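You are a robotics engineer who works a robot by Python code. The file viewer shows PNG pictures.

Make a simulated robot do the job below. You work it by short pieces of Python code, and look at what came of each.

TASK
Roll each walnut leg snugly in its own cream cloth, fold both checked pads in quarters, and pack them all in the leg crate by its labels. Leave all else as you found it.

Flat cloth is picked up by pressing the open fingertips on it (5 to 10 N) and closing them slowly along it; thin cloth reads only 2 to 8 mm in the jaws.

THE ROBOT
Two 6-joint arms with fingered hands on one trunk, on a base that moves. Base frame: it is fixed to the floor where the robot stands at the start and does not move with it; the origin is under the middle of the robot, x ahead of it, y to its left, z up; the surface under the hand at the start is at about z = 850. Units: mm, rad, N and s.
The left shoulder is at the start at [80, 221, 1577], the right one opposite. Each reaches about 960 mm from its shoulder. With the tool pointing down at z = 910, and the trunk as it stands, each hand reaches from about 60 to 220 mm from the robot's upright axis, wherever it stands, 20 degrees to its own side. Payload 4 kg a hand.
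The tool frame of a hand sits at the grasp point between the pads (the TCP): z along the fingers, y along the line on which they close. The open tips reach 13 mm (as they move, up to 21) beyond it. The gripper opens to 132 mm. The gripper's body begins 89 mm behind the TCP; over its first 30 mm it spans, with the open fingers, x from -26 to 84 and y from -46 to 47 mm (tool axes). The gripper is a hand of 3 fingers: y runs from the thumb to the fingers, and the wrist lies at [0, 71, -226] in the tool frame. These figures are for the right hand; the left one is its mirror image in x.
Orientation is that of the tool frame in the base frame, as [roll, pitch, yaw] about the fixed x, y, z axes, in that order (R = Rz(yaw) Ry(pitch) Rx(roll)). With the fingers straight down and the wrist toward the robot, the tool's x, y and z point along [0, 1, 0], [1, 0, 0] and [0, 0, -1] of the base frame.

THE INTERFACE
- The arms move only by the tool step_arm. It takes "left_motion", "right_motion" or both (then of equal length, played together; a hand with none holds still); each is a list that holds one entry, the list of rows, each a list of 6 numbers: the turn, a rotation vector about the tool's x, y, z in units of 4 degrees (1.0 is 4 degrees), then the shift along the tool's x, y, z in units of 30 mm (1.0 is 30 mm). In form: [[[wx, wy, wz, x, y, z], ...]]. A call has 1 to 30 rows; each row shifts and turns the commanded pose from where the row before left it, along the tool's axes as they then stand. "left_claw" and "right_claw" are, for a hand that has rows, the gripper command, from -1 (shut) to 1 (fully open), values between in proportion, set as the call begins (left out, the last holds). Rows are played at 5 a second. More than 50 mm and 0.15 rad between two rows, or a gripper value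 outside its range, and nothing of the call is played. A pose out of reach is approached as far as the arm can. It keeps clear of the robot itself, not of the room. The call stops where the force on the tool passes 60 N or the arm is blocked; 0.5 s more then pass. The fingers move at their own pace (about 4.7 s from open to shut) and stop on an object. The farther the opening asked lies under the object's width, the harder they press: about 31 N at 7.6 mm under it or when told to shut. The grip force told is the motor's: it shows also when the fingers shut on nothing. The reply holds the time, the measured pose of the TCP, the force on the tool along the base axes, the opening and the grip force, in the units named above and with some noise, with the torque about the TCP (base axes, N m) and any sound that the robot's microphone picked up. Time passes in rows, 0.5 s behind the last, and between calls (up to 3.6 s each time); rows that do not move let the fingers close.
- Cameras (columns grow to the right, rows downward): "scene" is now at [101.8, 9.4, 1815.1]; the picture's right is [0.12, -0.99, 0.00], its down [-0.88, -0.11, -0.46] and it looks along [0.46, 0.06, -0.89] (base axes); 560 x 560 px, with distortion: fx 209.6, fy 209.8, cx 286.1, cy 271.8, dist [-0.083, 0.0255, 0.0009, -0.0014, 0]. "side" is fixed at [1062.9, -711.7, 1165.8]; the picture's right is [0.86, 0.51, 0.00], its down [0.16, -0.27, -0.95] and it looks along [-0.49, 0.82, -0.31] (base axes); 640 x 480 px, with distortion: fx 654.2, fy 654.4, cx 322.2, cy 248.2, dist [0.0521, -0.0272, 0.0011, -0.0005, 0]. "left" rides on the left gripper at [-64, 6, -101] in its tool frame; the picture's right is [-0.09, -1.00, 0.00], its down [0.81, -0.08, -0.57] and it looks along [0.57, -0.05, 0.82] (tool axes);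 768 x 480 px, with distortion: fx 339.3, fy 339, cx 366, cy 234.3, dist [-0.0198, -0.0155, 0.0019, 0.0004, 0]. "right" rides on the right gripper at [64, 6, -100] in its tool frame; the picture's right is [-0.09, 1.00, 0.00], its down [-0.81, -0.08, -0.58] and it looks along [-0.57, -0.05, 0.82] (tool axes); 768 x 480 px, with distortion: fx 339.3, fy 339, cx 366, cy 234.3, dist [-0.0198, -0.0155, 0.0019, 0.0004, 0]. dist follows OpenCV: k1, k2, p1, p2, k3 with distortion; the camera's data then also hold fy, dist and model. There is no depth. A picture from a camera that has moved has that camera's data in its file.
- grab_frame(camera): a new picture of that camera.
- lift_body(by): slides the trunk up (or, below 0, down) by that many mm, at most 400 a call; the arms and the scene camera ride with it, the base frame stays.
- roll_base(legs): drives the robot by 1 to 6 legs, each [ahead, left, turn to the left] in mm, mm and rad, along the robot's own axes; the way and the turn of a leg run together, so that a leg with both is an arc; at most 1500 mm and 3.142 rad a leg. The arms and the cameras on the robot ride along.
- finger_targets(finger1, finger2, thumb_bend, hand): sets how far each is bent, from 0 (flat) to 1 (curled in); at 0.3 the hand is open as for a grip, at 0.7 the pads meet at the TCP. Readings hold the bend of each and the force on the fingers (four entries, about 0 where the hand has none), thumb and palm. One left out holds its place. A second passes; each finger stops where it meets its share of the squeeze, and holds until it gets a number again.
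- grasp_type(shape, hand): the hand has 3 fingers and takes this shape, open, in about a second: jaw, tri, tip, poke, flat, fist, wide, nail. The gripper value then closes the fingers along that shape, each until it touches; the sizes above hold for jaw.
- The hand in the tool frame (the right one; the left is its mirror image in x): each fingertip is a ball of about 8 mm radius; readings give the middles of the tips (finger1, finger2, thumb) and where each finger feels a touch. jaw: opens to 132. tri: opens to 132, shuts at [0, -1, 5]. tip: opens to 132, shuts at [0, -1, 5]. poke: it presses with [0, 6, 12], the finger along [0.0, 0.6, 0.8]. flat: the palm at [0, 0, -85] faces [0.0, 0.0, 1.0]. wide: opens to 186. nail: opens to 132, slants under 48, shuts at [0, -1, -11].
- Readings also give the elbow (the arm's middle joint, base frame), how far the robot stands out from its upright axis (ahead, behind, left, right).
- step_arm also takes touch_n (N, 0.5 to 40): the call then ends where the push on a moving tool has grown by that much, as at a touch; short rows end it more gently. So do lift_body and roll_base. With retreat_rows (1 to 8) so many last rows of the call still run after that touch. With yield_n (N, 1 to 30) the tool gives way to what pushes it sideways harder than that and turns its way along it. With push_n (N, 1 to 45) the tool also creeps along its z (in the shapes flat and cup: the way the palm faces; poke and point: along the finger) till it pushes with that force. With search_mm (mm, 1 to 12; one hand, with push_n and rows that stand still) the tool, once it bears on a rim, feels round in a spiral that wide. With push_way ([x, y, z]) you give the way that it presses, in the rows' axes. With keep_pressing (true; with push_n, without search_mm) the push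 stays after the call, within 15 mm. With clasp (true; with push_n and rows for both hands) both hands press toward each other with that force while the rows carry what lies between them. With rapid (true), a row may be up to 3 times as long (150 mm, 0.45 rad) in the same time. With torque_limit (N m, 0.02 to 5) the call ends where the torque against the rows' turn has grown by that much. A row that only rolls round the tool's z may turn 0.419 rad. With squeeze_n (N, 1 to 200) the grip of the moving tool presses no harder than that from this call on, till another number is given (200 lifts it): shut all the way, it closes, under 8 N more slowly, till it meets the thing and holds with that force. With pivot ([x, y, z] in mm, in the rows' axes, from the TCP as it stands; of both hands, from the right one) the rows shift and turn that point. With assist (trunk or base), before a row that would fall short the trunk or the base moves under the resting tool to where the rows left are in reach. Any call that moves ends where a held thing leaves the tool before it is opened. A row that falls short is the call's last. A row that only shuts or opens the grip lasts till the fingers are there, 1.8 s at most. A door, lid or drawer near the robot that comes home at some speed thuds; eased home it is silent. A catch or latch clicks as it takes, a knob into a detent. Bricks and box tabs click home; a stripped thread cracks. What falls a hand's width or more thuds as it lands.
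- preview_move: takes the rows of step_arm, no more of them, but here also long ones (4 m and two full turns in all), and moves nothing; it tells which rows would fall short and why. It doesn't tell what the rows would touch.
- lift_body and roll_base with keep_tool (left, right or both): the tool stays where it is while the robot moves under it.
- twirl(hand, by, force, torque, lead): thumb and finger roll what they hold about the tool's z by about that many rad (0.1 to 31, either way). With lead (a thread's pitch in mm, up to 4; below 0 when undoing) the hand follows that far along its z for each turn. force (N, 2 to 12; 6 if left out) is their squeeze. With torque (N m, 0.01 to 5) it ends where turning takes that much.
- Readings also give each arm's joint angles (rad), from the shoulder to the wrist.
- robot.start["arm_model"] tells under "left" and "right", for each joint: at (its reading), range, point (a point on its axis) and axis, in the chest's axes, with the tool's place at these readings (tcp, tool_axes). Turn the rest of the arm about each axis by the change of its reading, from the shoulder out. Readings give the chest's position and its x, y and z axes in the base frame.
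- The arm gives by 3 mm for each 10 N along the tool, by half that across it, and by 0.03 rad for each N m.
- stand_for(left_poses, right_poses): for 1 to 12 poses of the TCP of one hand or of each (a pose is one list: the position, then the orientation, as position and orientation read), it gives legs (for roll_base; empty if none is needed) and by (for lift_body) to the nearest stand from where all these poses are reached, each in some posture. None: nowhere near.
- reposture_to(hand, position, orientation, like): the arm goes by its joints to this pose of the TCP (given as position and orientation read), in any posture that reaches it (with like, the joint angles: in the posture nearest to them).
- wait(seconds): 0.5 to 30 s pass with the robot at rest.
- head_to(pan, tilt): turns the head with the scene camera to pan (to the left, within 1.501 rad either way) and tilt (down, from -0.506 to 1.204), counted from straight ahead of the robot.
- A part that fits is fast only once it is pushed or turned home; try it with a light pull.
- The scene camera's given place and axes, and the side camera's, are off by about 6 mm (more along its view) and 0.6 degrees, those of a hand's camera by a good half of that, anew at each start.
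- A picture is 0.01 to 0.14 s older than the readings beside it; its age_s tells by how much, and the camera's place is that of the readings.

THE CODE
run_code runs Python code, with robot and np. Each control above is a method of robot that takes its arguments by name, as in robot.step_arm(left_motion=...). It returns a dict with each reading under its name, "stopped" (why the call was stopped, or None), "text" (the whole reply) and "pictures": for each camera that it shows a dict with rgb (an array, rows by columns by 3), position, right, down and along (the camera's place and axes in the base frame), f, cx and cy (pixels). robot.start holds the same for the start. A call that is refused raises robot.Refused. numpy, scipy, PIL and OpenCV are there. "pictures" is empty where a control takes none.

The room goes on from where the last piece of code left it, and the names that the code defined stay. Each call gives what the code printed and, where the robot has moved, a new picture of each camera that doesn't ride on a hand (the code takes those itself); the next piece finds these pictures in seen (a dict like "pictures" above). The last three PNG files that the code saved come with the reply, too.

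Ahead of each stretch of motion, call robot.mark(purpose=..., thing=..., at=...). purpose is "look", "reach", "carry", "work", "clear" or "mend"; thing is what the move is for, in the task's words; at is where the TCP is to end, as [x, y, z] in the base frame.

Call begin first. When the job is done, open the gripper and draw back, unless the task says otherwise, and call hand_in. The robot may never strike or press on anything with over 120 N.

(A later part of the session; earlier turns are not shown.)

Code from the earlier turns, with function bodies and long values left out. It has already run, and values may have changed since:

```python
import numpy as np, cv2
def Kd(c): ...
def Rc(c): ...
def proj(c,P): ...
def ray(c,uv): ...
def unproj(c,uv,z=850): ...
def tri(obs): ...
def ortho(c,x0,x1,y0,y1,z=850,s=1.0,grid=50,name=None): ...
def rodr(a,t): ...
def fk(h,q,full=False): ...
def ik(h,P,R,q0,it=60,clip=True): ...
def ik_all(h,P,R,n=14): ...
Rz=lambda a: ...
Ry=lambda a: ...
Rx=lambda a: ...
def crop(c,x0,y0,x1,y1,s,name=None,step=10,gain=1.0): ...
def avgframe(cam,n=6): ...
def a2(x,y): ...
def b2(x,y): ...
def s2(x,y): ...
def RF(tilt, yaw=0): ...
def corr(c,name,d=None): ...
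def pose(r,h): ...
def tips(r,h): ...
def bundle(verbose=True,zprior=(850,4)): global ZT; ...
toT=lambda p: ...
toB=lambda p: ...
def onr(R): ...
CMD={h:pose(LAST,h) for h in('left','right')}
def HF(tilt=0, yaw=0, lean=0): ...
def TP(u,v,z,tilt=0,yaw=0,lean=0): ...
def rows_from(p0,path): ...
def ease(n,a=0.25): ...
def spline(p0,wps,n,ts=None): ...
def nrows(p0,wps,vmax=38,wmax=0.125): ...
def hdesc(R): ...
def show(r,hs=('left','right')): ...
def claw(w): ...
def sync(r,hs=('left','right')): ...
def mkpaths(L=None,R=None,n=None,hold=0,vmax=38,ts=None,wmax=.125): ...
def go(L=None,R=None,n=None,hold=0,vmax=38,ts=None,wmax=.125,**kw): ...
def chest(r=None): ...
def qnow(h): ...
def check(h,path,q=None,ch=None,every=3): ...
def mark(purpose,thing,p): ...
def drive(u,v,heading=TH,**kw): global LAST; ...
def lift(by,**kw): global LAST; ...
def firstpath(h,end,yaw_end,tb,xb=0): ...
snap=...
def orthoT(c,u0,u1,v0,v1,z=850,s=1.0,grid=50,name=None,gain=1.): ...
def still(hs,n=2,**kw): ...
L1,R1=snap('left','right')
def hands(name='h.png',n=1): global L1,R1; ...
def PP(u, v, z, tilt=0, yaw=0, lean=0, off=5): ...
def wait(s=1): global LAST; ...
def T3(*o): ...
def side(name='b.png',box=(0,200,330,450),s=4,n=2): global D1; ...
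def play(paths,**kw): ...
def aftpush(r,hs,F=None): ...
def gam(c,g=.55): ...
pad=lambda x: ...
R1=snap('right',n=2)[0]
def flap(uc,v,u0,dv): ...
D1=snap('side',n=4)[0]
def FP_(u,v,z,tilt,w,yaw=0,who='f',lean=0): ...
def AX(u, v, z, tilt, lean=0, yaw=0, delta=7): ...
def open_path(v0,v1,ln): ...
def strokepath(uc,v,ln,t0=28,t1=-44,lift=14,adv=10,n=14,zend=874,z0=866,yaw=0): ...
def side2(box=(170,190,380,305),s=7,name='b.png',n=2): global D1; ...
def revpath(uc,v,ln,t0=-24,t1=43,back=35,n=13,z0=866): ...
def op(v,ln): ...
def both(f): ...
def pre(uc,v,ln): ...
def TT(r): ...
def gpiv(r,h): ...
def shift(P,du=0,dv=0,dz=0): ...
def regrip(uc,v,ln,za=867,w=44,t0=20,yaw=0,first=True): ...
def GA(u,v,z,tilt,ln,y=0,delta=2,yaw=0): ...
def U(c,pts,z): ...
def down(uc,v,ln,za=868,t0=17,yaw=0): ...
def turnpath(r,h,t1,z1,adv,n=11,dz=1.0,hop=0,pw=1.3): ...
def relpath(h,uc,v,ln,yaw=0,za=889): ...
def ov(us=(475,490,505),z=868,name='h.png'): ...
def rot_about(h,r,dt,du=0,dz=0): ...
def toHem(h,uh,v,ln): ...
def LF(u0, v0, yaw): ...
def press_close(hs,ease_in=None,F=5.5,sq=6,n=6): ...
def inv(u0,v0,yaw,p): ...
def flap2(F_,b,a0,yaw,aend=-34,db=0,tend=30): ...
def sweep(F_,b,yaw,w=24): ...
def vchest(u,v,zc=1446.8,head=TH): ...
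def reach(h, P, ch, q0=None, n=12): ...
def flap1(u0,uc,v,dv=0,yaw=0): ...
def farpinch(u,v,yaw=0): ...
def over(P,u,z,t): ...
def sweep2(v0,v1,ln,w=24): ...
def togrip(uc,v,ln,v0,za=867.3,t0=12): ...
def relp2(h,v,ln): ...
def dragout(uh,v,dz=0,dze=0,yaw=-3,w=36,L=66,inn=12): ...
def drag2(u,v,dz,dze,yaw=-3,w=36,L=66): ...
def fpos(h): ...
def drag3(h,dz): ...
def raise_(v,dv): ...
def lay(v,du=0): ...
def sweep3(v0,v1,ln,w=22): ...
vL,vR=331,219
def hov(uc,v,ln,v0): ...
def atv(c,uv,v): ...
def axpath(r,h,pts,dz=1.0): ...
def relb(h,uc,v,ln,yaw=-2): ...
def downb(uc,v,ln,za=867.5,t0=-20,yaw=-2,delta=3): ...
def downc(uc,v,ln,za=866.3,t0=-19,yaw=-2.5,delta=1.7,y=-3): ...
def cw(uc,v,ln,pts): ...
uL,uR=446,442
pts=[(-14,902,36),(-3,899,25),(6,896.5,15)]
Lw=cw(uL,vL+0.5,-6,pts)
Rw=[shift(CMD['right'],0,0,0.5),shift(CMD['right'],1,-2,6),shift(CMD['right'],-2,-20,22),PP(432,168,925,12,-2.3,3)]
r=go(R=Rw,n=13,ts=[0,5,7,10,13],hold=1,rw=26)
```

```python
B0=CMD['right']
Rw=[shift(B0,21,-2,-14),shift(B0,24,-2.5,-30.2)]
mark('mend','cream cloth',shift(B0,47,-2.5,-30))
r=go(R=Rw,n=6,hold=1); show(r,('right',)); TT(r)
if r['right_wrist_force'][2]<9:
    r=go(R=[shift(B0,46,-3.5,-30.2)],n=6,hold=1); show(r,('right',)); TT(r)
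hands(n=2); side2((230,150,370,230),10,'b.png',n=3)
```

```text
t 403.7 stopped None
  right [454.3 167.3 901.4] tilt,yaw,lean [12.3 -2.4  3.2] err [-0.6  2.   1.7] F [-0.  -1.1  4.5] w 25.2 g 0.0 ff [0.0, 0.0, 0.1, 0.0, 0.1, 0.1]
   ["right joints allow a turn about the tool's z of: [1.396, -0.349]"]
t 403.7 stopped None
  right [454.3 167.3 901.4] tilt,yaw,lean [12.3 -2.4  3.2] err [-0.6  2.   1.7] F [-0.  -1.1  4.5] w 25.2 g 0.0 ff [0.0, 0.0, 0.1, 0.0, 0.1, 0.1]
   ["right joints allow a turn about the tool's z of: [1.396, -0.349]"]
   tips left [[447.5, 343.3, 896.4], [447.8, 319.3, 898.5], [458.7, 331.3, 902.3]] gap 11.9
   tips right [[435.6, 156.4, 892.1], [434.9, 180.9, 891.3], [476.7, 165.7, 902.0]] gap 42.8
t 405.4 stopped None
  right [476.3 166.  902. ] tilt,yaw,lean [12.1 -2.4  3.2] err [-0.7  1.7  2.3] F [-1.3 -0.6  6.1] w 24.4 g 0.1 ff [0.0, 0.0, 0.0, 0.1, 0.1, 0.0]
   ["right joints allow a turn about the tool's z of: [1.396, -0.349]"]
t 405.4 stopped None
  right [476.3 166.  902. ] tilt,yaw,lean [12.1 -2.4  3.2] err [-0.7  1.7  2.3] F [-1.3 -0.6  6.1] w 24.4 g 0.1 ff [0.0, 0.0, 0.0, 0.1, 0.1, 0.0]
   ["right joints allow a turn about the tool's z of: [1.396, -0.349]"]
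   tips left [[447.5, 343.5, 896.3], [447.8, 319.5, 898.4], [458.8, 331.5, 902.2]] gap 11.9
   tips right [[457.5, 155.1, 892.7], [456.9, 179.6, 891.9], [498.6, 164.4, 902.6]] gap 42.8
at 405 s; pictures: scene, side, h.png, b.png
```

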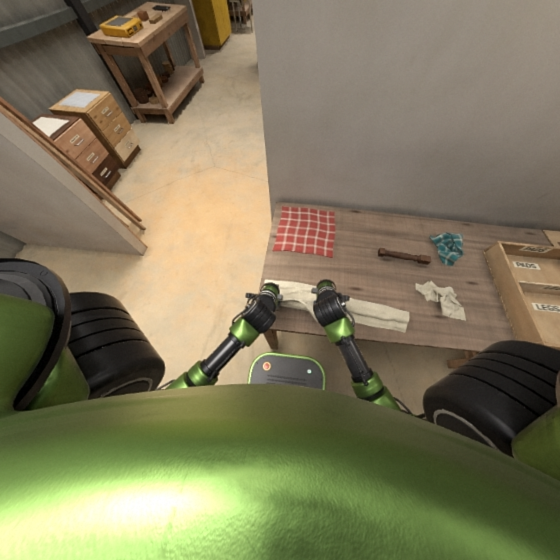

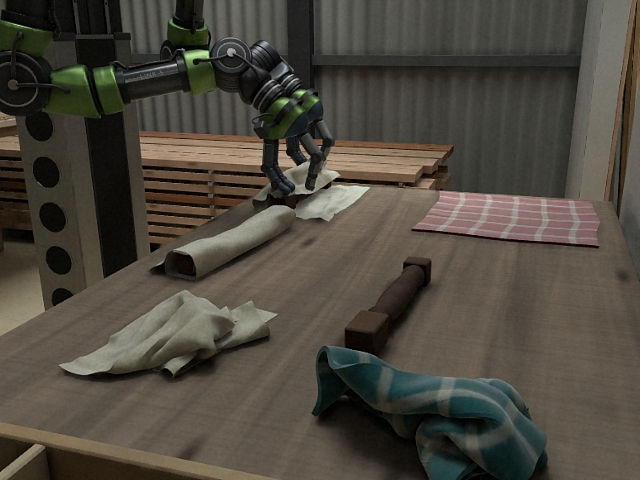

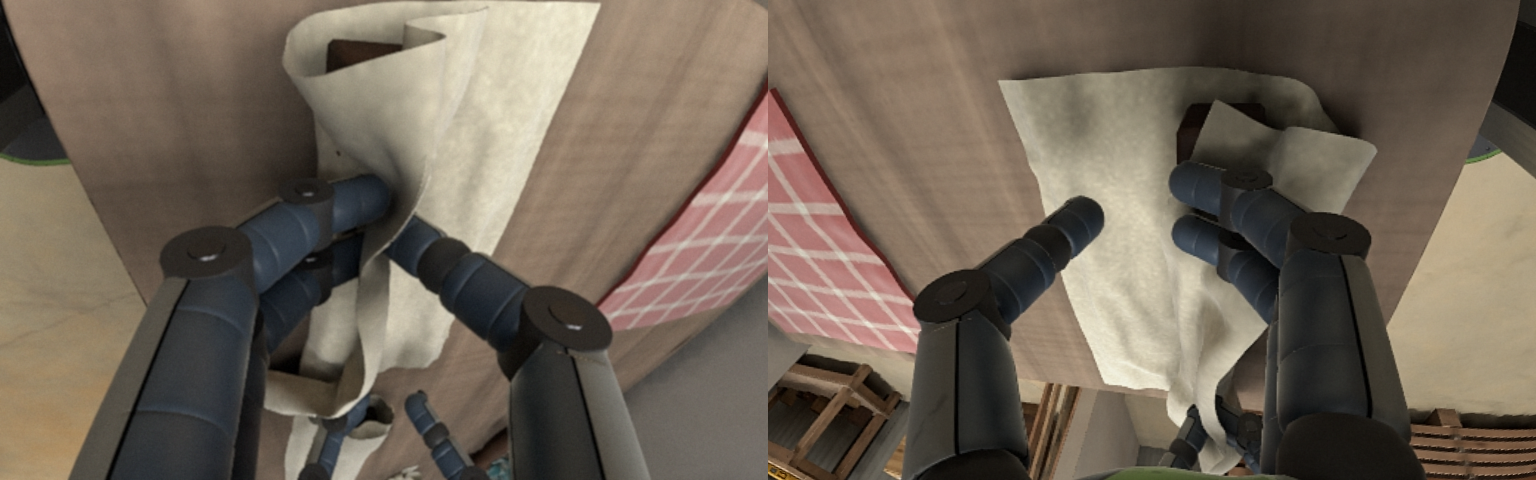

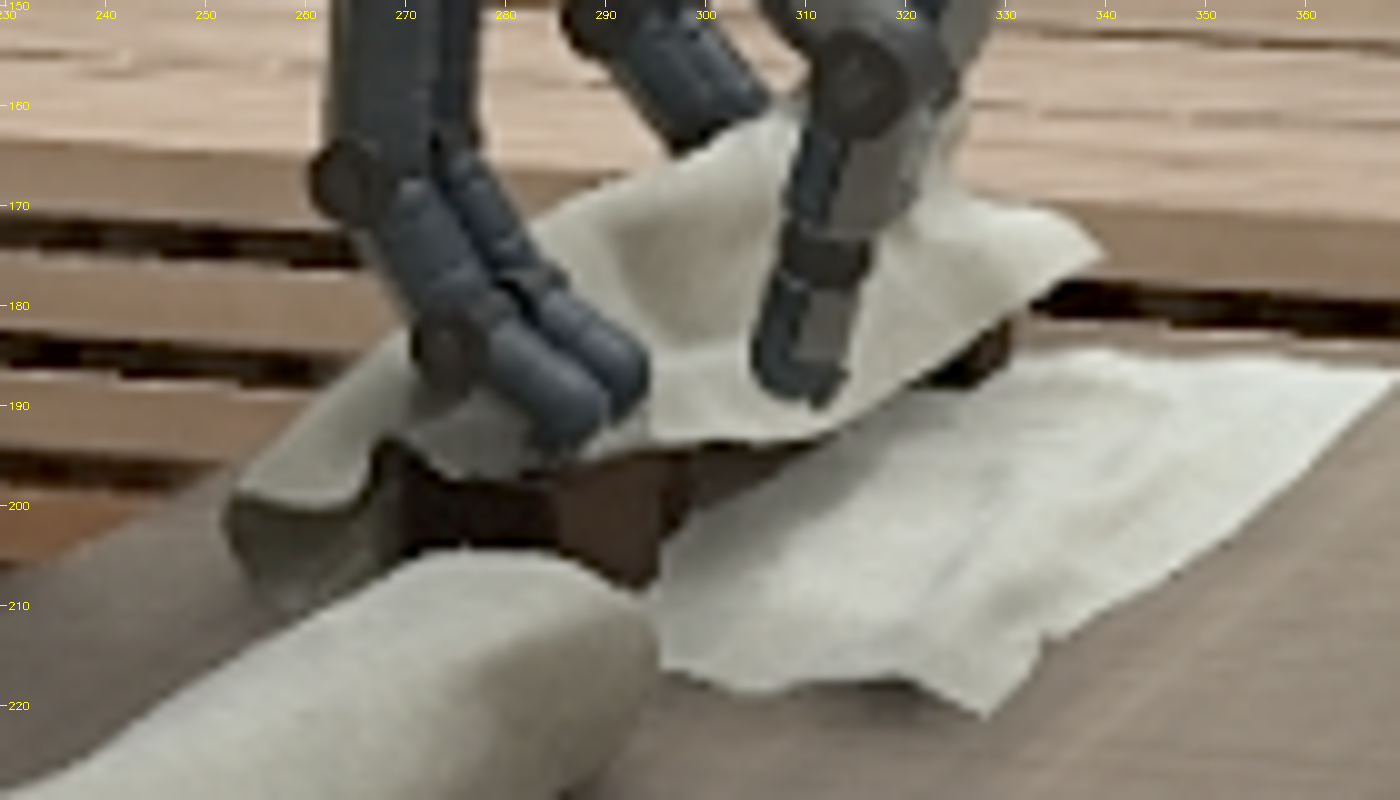

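```python
Rw=[shift(B0,45,-4,-21),shift(B0,30,-4,-17),shift(B0,21,-4,-22),shift(B0,22,-4,-29)]
mark('mend','cream cloth',shift(B0,52,-4,-30))
P1=mkpaths(R=Rw,n=8)['right']; P2=spline(Rw[-1],[shift(B0,36,-4.5,-29),shift(B0,48,-5,-29),shift(B0,55,-5,-30)],8)
r=play({'right':P1+P2+[P2[-1]]}); show(r,('right',)); TT(r)
hands(n=2); side2((230,150,370,230),10,'b.png',n=3)
```

```text
t 409.2 stopped None
  right [485.9 164.6 899.7] tilt,yaw,lean [12.1 -2.4  3.2] err [-0.   1.8 -0.2] F [ 0.6 -1.7  0.9] w 25.5 g 0.0 ff [0.0, 0.0, 0.0, 0.1, 0.0, 0.0]
   ["right joints allow a turn about the tool's z of: [1.571, -0.349]"]
t 409.2 stopped None
  right [485.9 164.6 899.7] tilt,yaw,lean [12.1 -2.4  3.2] err [-0.   1.8 -0.2] F [ 0.6 -1.7  0.9] w 25.5 g 0.0 ff [0.0, 0.0, 0.0, 0.1, 0.0, 0.0]
   ["right joints allow a turn about the tool's z of: [1.571, -0.349]"]
   tips left [[447.8, 343.3, 896.2], [448.1, 319.4, 898.3], [459.0, 331.3, 902.1]] gap 11.9
   tips right [[464.3, 154.7, 889.9], [466.5, 178.2, 889.6], [508.3, 163.0, 900.3]] gap 44.2
at 410 s; pictures: scene, side, h.png, b.png
```

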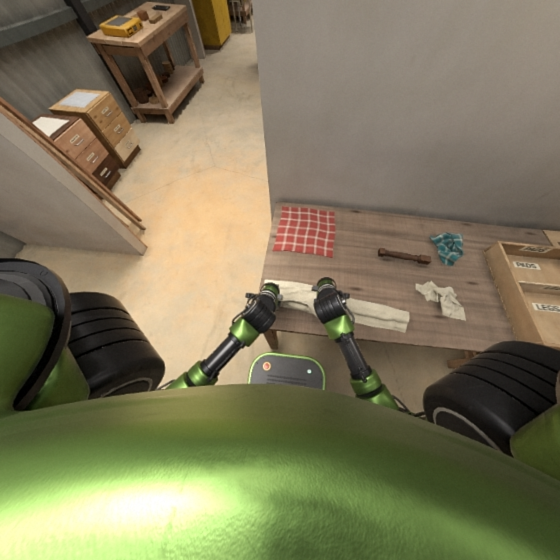

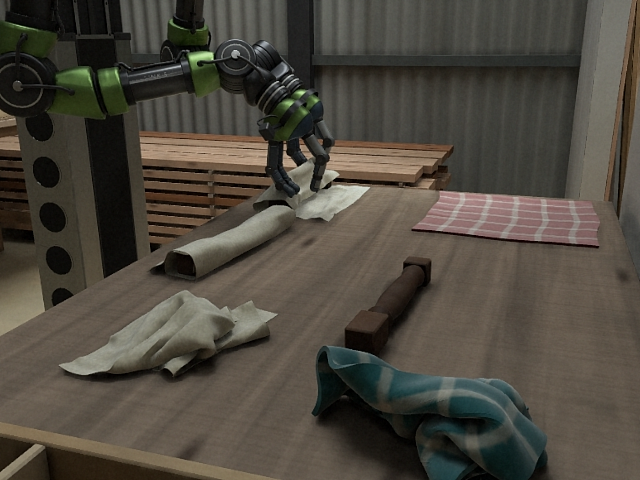

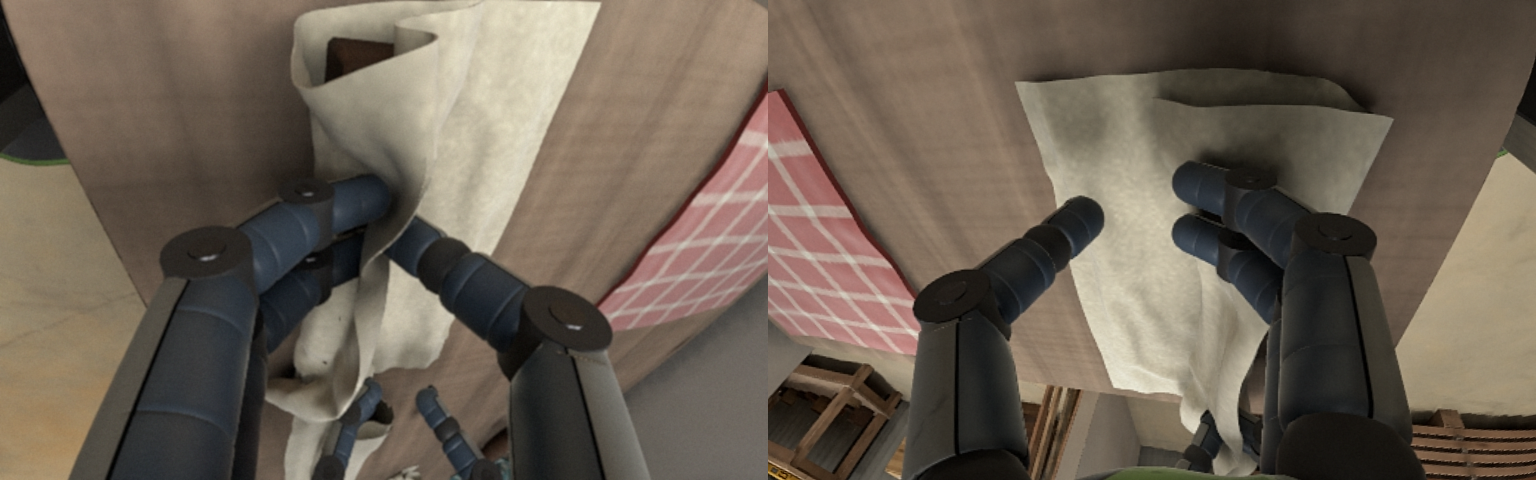

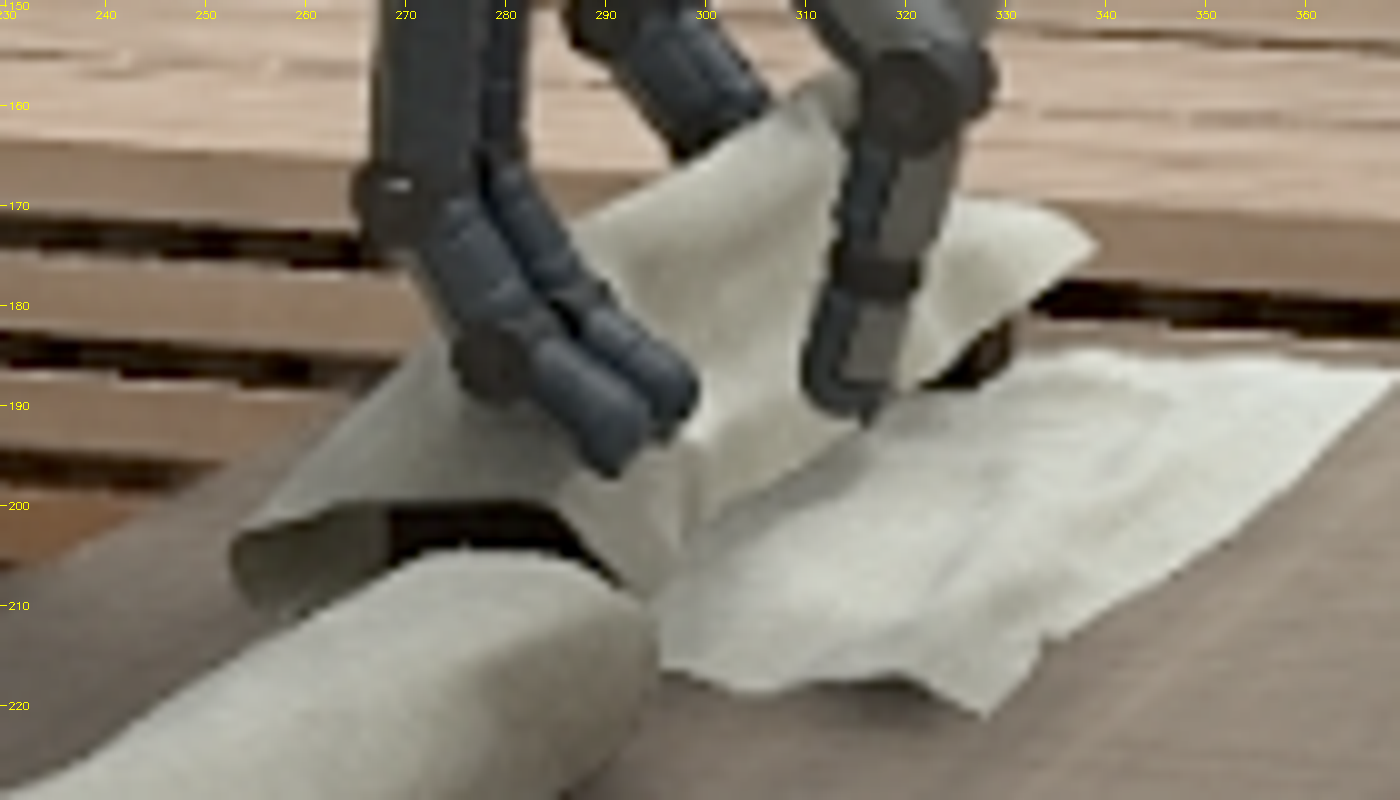

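```python
vL,vR=325,211
Lw=[shift(CMD['left'],2,0,0),shift(CMD['left'],7,0,3),shift(CMD['left'],13,-2,16),FP_(474,vL,906,-10,20,-1.5,'f',-6)]
Rw=[shift(CMD['right'],3,2,4),shift(CMD['right'],6,10,12),shift(CMD['right'],8,26,18),FP_(474,vR,906,-10,20,-1.5,'f',6)]
mark('reach','cream cloth',Rw[-1])
r=go(L=Lw,R=Rw,n=13,ts=[0,4,6,9,13],hold=1,lw=20,rw=20); show(r); TT(r)
hands(n=2); ov((432,447,462),866); side2((230,150,370,230),10,'b.png',n=3)
```

```text
t 413.3 stopped None
  left [492.6 324.1 907.6] tilt,yaw,lean [-10.1  -1.5  -6. ] err [ 0.1 -0.6  0.3] F [-0.1 -0.8  0. ] w 20.0 g 0.0 ff [0.0, 0.0, 0.1, 0.0, 0.0, 0.0]
  right [492.8 211.9 907.8] tilt,yaw,lean [-10.1  -1.7   6.1] err [0.3 1.5 0.5] F [ 0.4 -1.   0.4] w 19.5 g 0.0 ff [0.0, 0.0, 0.1, 0.1, 0.0, 0.0]
   ["left joints allow a turn about the tool's z of: [0.175, -1.222]", "right joints allow a turn about the tool's z of: [1.047, -0.349]"]
t 413.3 stopped None
  left [492.6 324.1 907.6] tilt,yaw,lean [-10.1  -1.5  -6. ] err [ 0.1 -0.6  0.3] F [-0.1 -0.8  0. ] w 20.0 g 0.0 ff [0.0, 0.0, 0.1, 0.0, 0.0, 0.0]
  right [492.8 211.9 907.8] tilt,yaw,lean [-10.1  -1.7   6.1] err [0.3 1.5 0.5] F [ 0.4 -1.   0.4] w 19.5 g 0.0 ff [0.0, 0.0, 0.1, 0.1, 0.0, 0.0]
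   ["left joints allow a turn about the tool's z of: [0.175, -1.222]", "right joints allow a turn about the tool's z of: [1.047, -0.349]"]
   tips left [[474.3, 336.7, 904.7], [473.1, 312.8, 907.8], [510.3, 323.1, 900.8]] gap 37.0
   tips right [[472.4, 200.3, 903.8], [475.2, 224.3, 907.2], [510.6, 211.9, 900.7]] gap 37.0
at 413 s; pictures: scene, side, h.png, b.png
```

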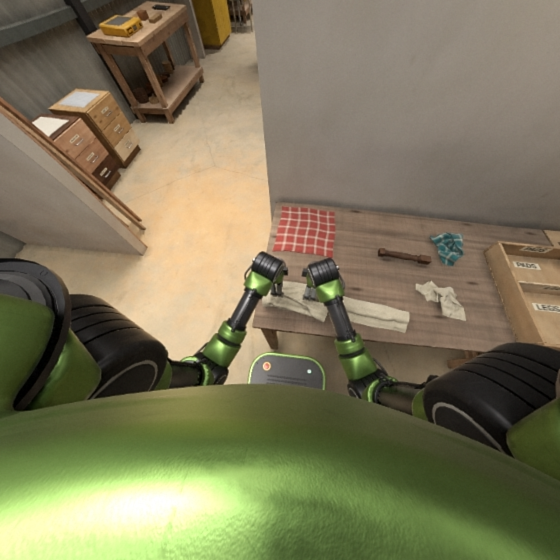

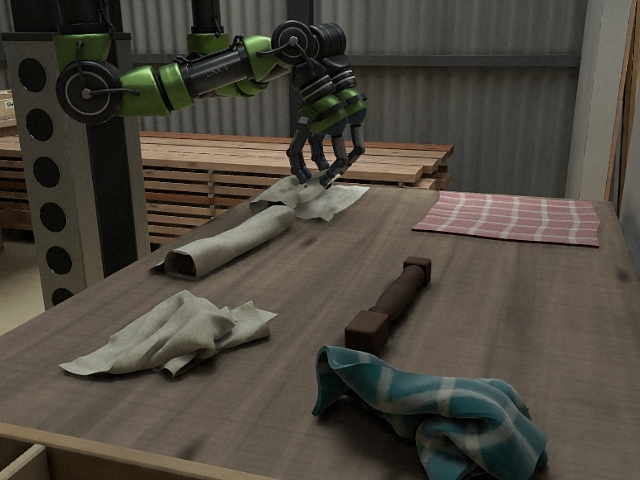

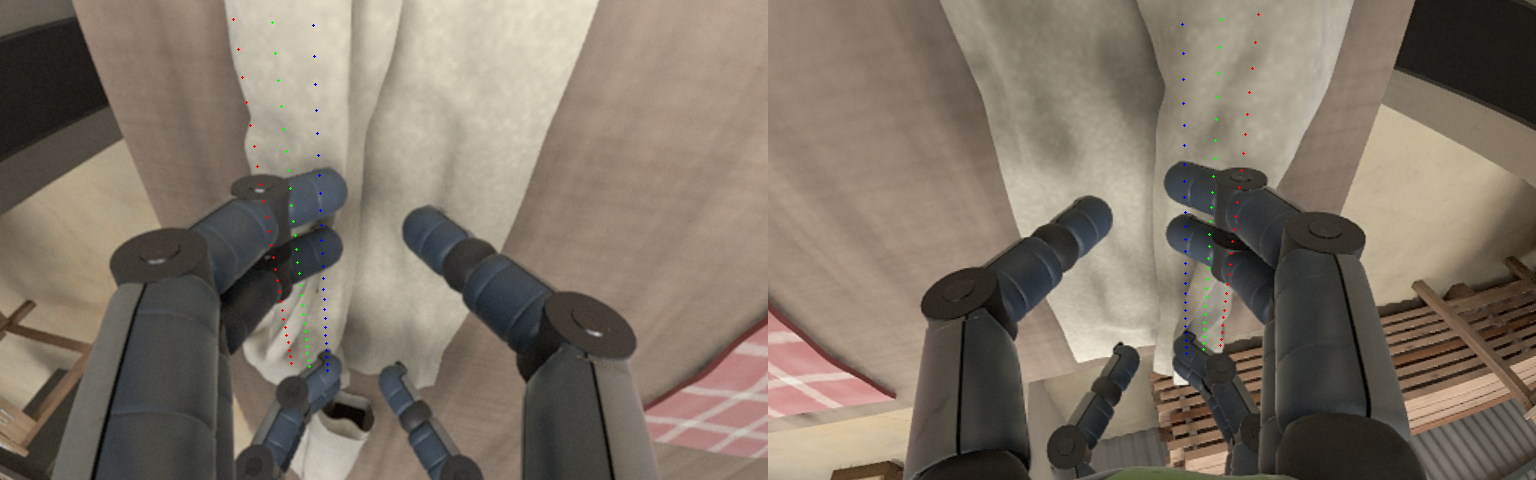

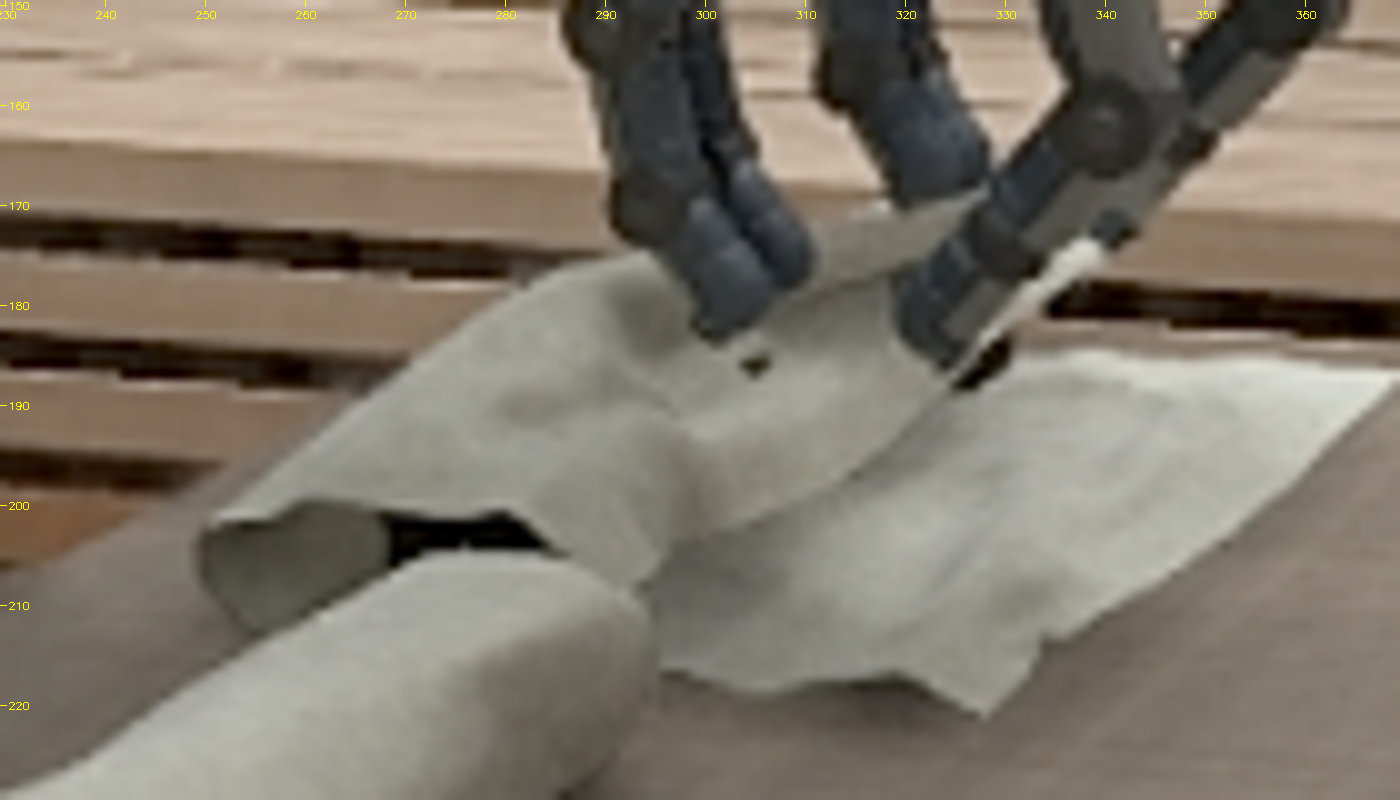

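```python
print(U(L1,[(350,100),(350,20)],886),U(L1,[(372,130),(400,10)],876), atv(D1,(330.5,186),381))
ubL,ubR=477,472
Lw=[FP_(ubL+3,vL,888,-16,20,-2.5,'f',-6),FP_(ubL,vL,872.3,-19,20,-2.5,'f',-6)]
Rw=[FP_(ubR+3,vR,888,-16,20,-2.5,'f',6),FP_(ubR,vR,872.3,-19,20,-2.5,'f',6)]
mark('reach','cream cloth',Rw[-1])
r=go(L=Lw,R=Rw,n=8,hold=1); show(r); TT(r)
hands(n=2); ov((435,450,465),866); side2((230,150,370,230),10,'b.png',n=3)
```

```text
[[479.8, 360.2, 886.0], [479.2, 383.1, 886.0]] [[486.3, 346.6, 876.0], [492.3, 385.5, 876.0]] [471.1 381.  851.7]
t 415.5 stopped None
  left [495.7 323.  871.2] tilt,yaw,lean [-19.1  -2.5  -5.7] err [ 0.2 -1.1  0.5] F [ 1.4 -0.4  1.7] w 20.0 g 0.0 ff [0.0, 0.0, 0.0, 0.0, 0.1, 0.0]
  right [490.8 212.5 871.2] tilt,yaw,lean [-18.7  -2.6   6.2] err [0.3 2.2 0.5] F [ 0.3 -0.4  1.9] w 19.5 g 0.0 ff [0.1, 0.0, 0.1, 0.1, 0.0, 0.0]
   ["left joints allow a turn about the tool's z of: [0.175, -1.222]", "right joints allow a turn about the tool's z of: [1.047, -0.175]"]
t 415.5 stopped None
  left [495.7 323.  871.2] tilt,yaw,lean [-19.1  -2.5  -5.7] err [ 0.2 -1.1  0.5] F [ 1.4 -0.4  1.7] w 20.0 g 0.0 ff [0.0, 0.0, 0.0, 0.0, 0.1, 0.0]
  right [490.8 212.5 871.2] tilt,yaw,lean [-18.7  -2.6   6.2] err [0.3 2.2 0.5] F [ 0.3 -0.4  1.9] w 19.5 g 0.0 ff [0.1, 0.0, 0.1, 0.1, 0.0, 0.0]
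   ["left joints allow a turn about the tool's z of: [0.175, -1.222]", "right joints allow a turn about the tool's z of: [1.047, -0.175]"]
   tips left [[477.7, 336.2, 871.3], [476.1, 312.4, 874.3], [512.2, 321.5, 861.7]] gap 37.0
   tips right [[471.4, 202.2, 869.8], [473.3, 225.0, 873.3], [507.4, 212.6, 861.5]] gap 36.4
at 416 s; pictures: scene, side, h.png, b.png
```

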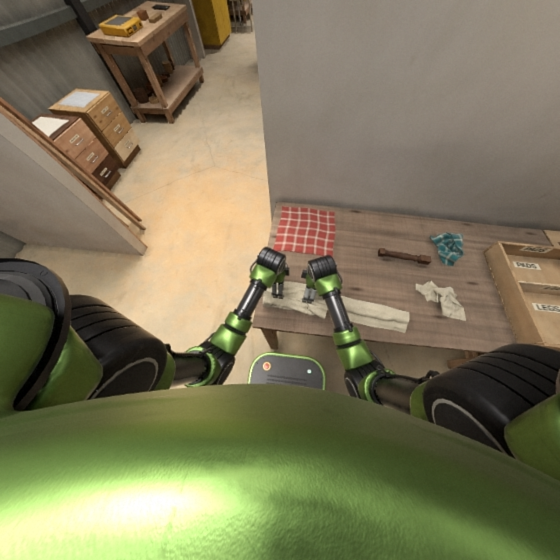

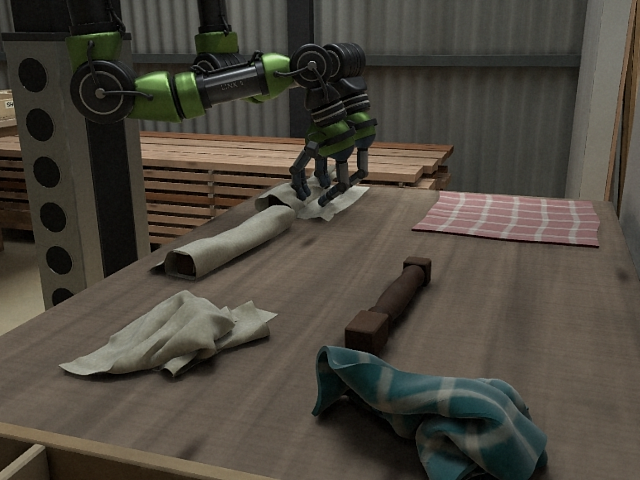

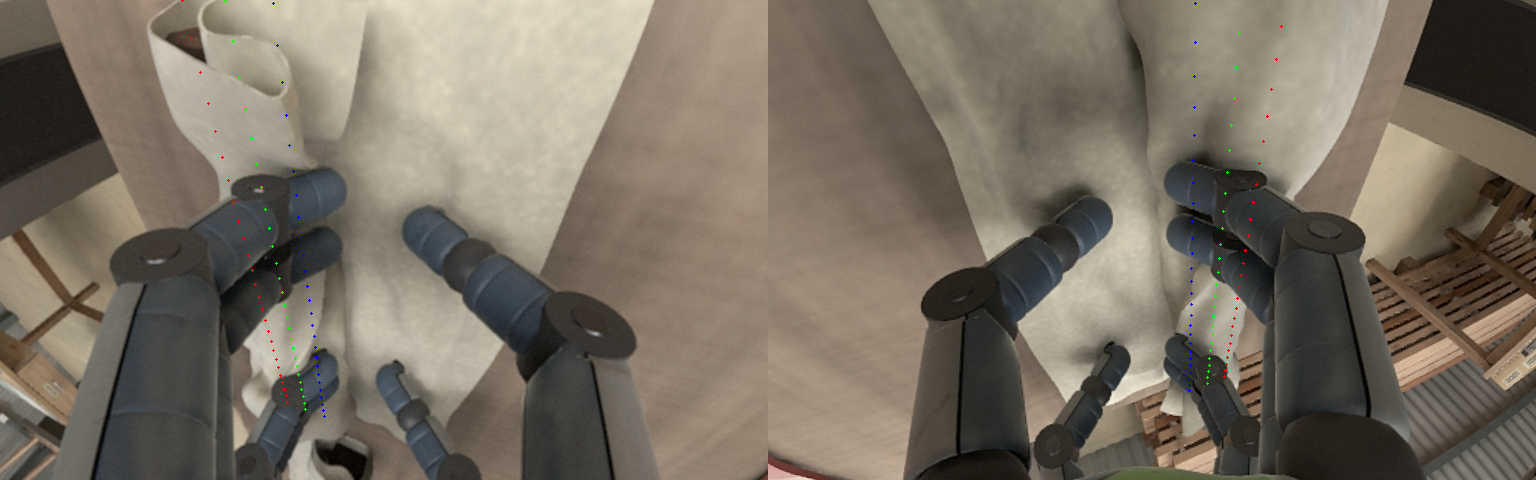

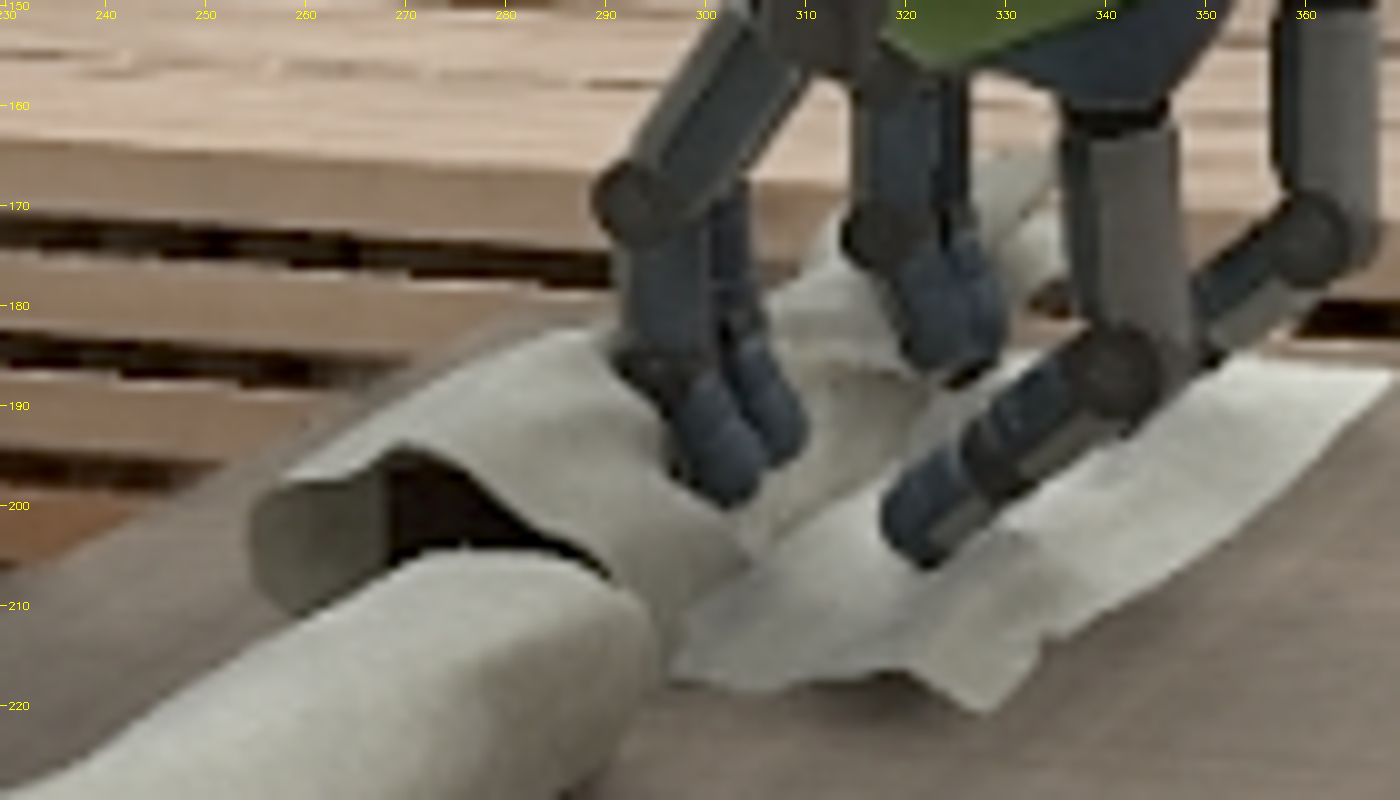

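```python
def spread(ub,v,ln,w0=20,w1=58,n=8):
    out=[]
    for i in range(1,n+1):
        w=min(w1,w0+28*(0.2*i+0.15)); d=w+16.5; t=-np.degrees(np.arcsin(11.9/d))
        out.append(FP_(ub,v,872.2,t,w,-2.5,'f',ln))
    return out
P={'left':spread(ubL,vL-0.5,-6),'right':spread(ubR,vR,6)}
mark('work','cream cloth',P['right'][-1])
r=play(P,lw=58,rw=58,push_n=3.5); aftpush(r,('left','right'),3.5); show(r); TT(r)
hands(n=2); ov((435,450,465),866); side2((240,150,400,235),9,'b.png',n=3)
```

```text
t 417.8 stopped None
  left [513.9 321.6 869.2] tilt,yaw,lean [-9.1 -2.5 -5.7] err [-0.3 -1.1 -1.5] F [ 1.2 -0.1  3.7] w 42.9 g 0.9 ff [0.0, 0.1, 0.0, 0.0, 1.3, 0.0]
  right [508.8 211.4 869.6] tilt,yaw,lean [-9.  -2.5  5.8] err [-0.5  1.9 -1.1] F [ 0.5 -0.7  2.2] w 45.5 g 1.2 ff [0.0, 0.0, 0.0, 0.1, 0.4, 0.0]
   ['left_touch: [-, -, [-5.1, -31.2, 14.4]]', 'right_touch: [-, -, [5.9, -33.1, 13.8]]', "left joints allow a turn about the tool's z of: [0.175, -1.396]", "right joints allow a turn about the tool's z of: [1.222, -0.349]"]
t 417.8 stopped None
  left [513.9 321.6 869.2] tilt,yaw,lean [-9.1 -2.5 -5.7] err [0.2 0.1 1. ] F [ 1.2 -0.1  3.7] w 42.9 g 0.9 ff [0.0, 0.1, 0.0, 0.0, 1.3, 0.0]
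  right [508.8 211.4 869.6] tilt,yaw,lean [-9.  -2.5  5.8] err [ 0.2 -0.1  1. ] F [ 0.5 -0.7  2.2] w 45.5 g 1.2 ff [0.0, 0.0, 0.0, 0.1, 0.4, 0.0]
   ['left_touch: [-, -, [-5.1, -31.2, 14.4]]', 'right_touch: [-, -, [5.9, -33.1, 13.8]]', "left joints allow a turn about the tool's z of: [0.175, -1.396]", "right joints allow a turn about the tool's z of: [1.222, -0.349]"]
   tips left [[482.5, 335.2, 868.5], [484.7, 311.7, 870.1], [542.4, 319.4, 861.1]] gap 59.5
   tips right [[478.4, 200.1, 868.4], [480.5, 225.0, 869.9], [539.7, 210.7, 861.2]] gap 60.8
at 418 s; pictures: scene, side, h.png, b.png
```

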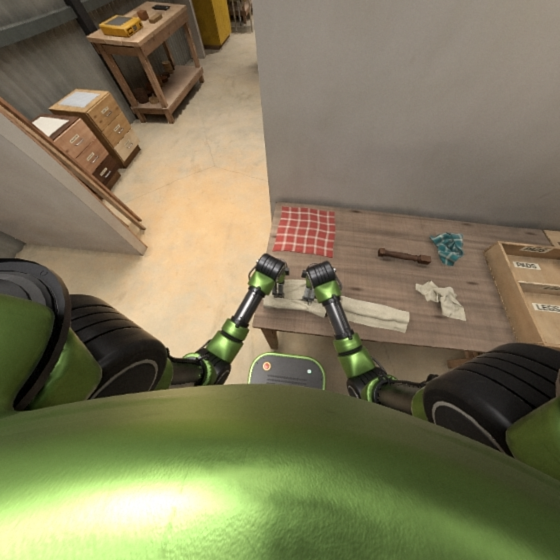

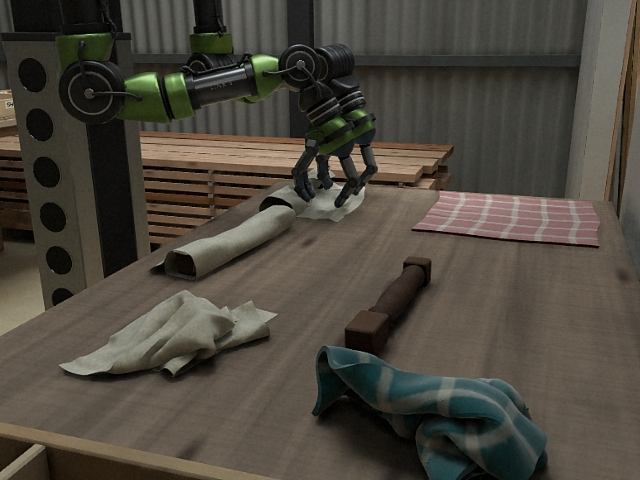

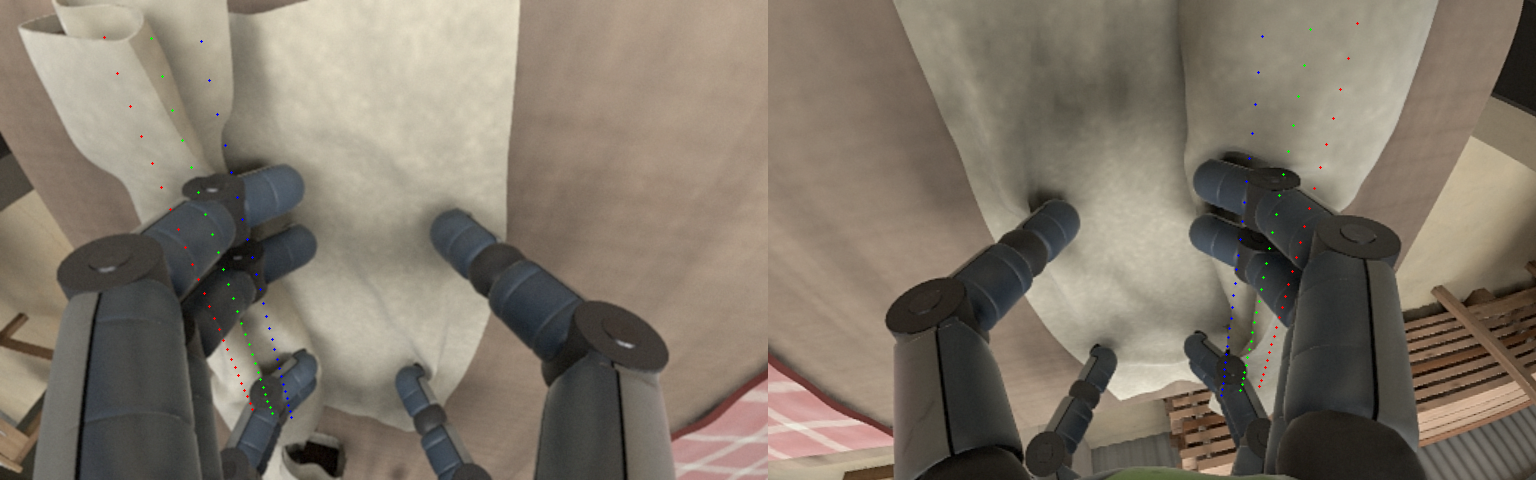

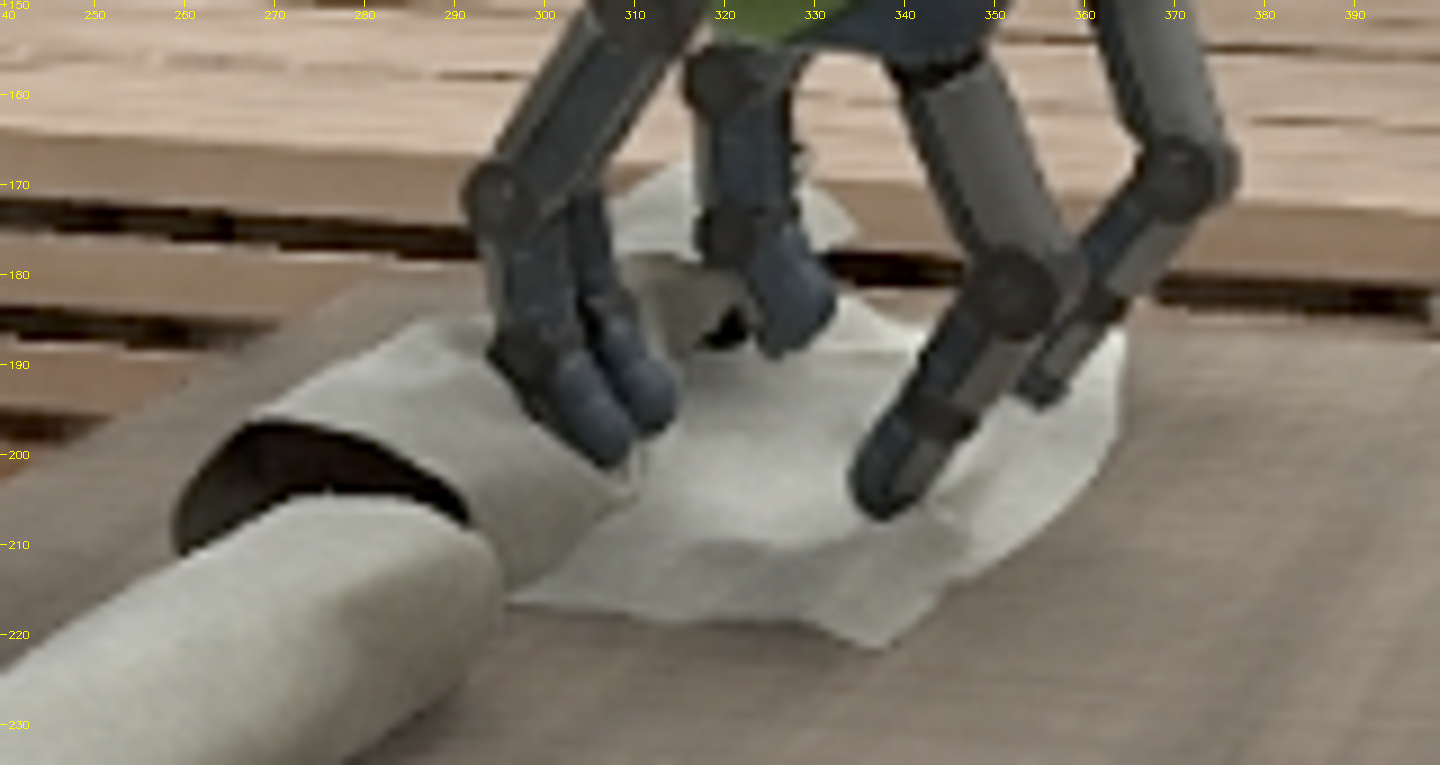

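```python
print('far hem L',U(L1,[(520,5),(512,130),(505,240),(485,320),(440,405),(410,430)],851))
print('far hem R',U(R1,[(128,5),(180,120),(225,225),(290,330),(345,400)],851))
print('inner hem',U(L1,[(228,5),(232,100),(222,150)],870),U(R1,[(410,5),(418,160)],856))
print('near bound',U(L1,[(20,30),(75,150),(120,178)],875),U(R1,[(668,5),(630,130),(590,200)],868))
print(U(D1,[(337,221),(364,186),(347,213),(360,203)],851))
crop(gam(L1,.8),0,0,400,300,3.5,'a.png')
S1=snap('scene',n=3)[0]; orthoT(S1,330,640,60,450,860,3,25,'o.png',1.0)
```

```text
far hem L [[546.6, 387.9, 851.0], [554.2, 355.1, 851.0], [564.8, 311.4, 851.0], [570.2, 261.0, 851.0], [565.8, 165.0, 851.0], [551.9, 115.0, 851.0]]
far hem R [[565.0, 134.9, 851.0], [565.5, 168.6, 851.0], [568.0, 214.1, 851.0], [562.2, 294.8, 851.0], [547.0, 398.2, 851.0]]
inner hem [[476.7, 385.7, 870.0], [472.9, 362.8, 870.0], [466.1, 346.9, 870.0]] [[487.1, 146.7, 856.0], [486.0, 198.1, 856.0]]
near bound [[416.2, 380.4, 875.0], [415.8, 344.1, 875.0], [428.7, 335.0, 875.0]] [[410.3, 153.4, 868.0], [408.1, 194.7, 868.0], [414.4, 225.5, 868.0]]
[[562.4, 125.7, 851.0], [539.1, 403.0, 851.0], [564.5, 181.6, 851.0], [568.4, 259.0, 851.0]]
at 418 s; pictures: a.png, o.png
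```

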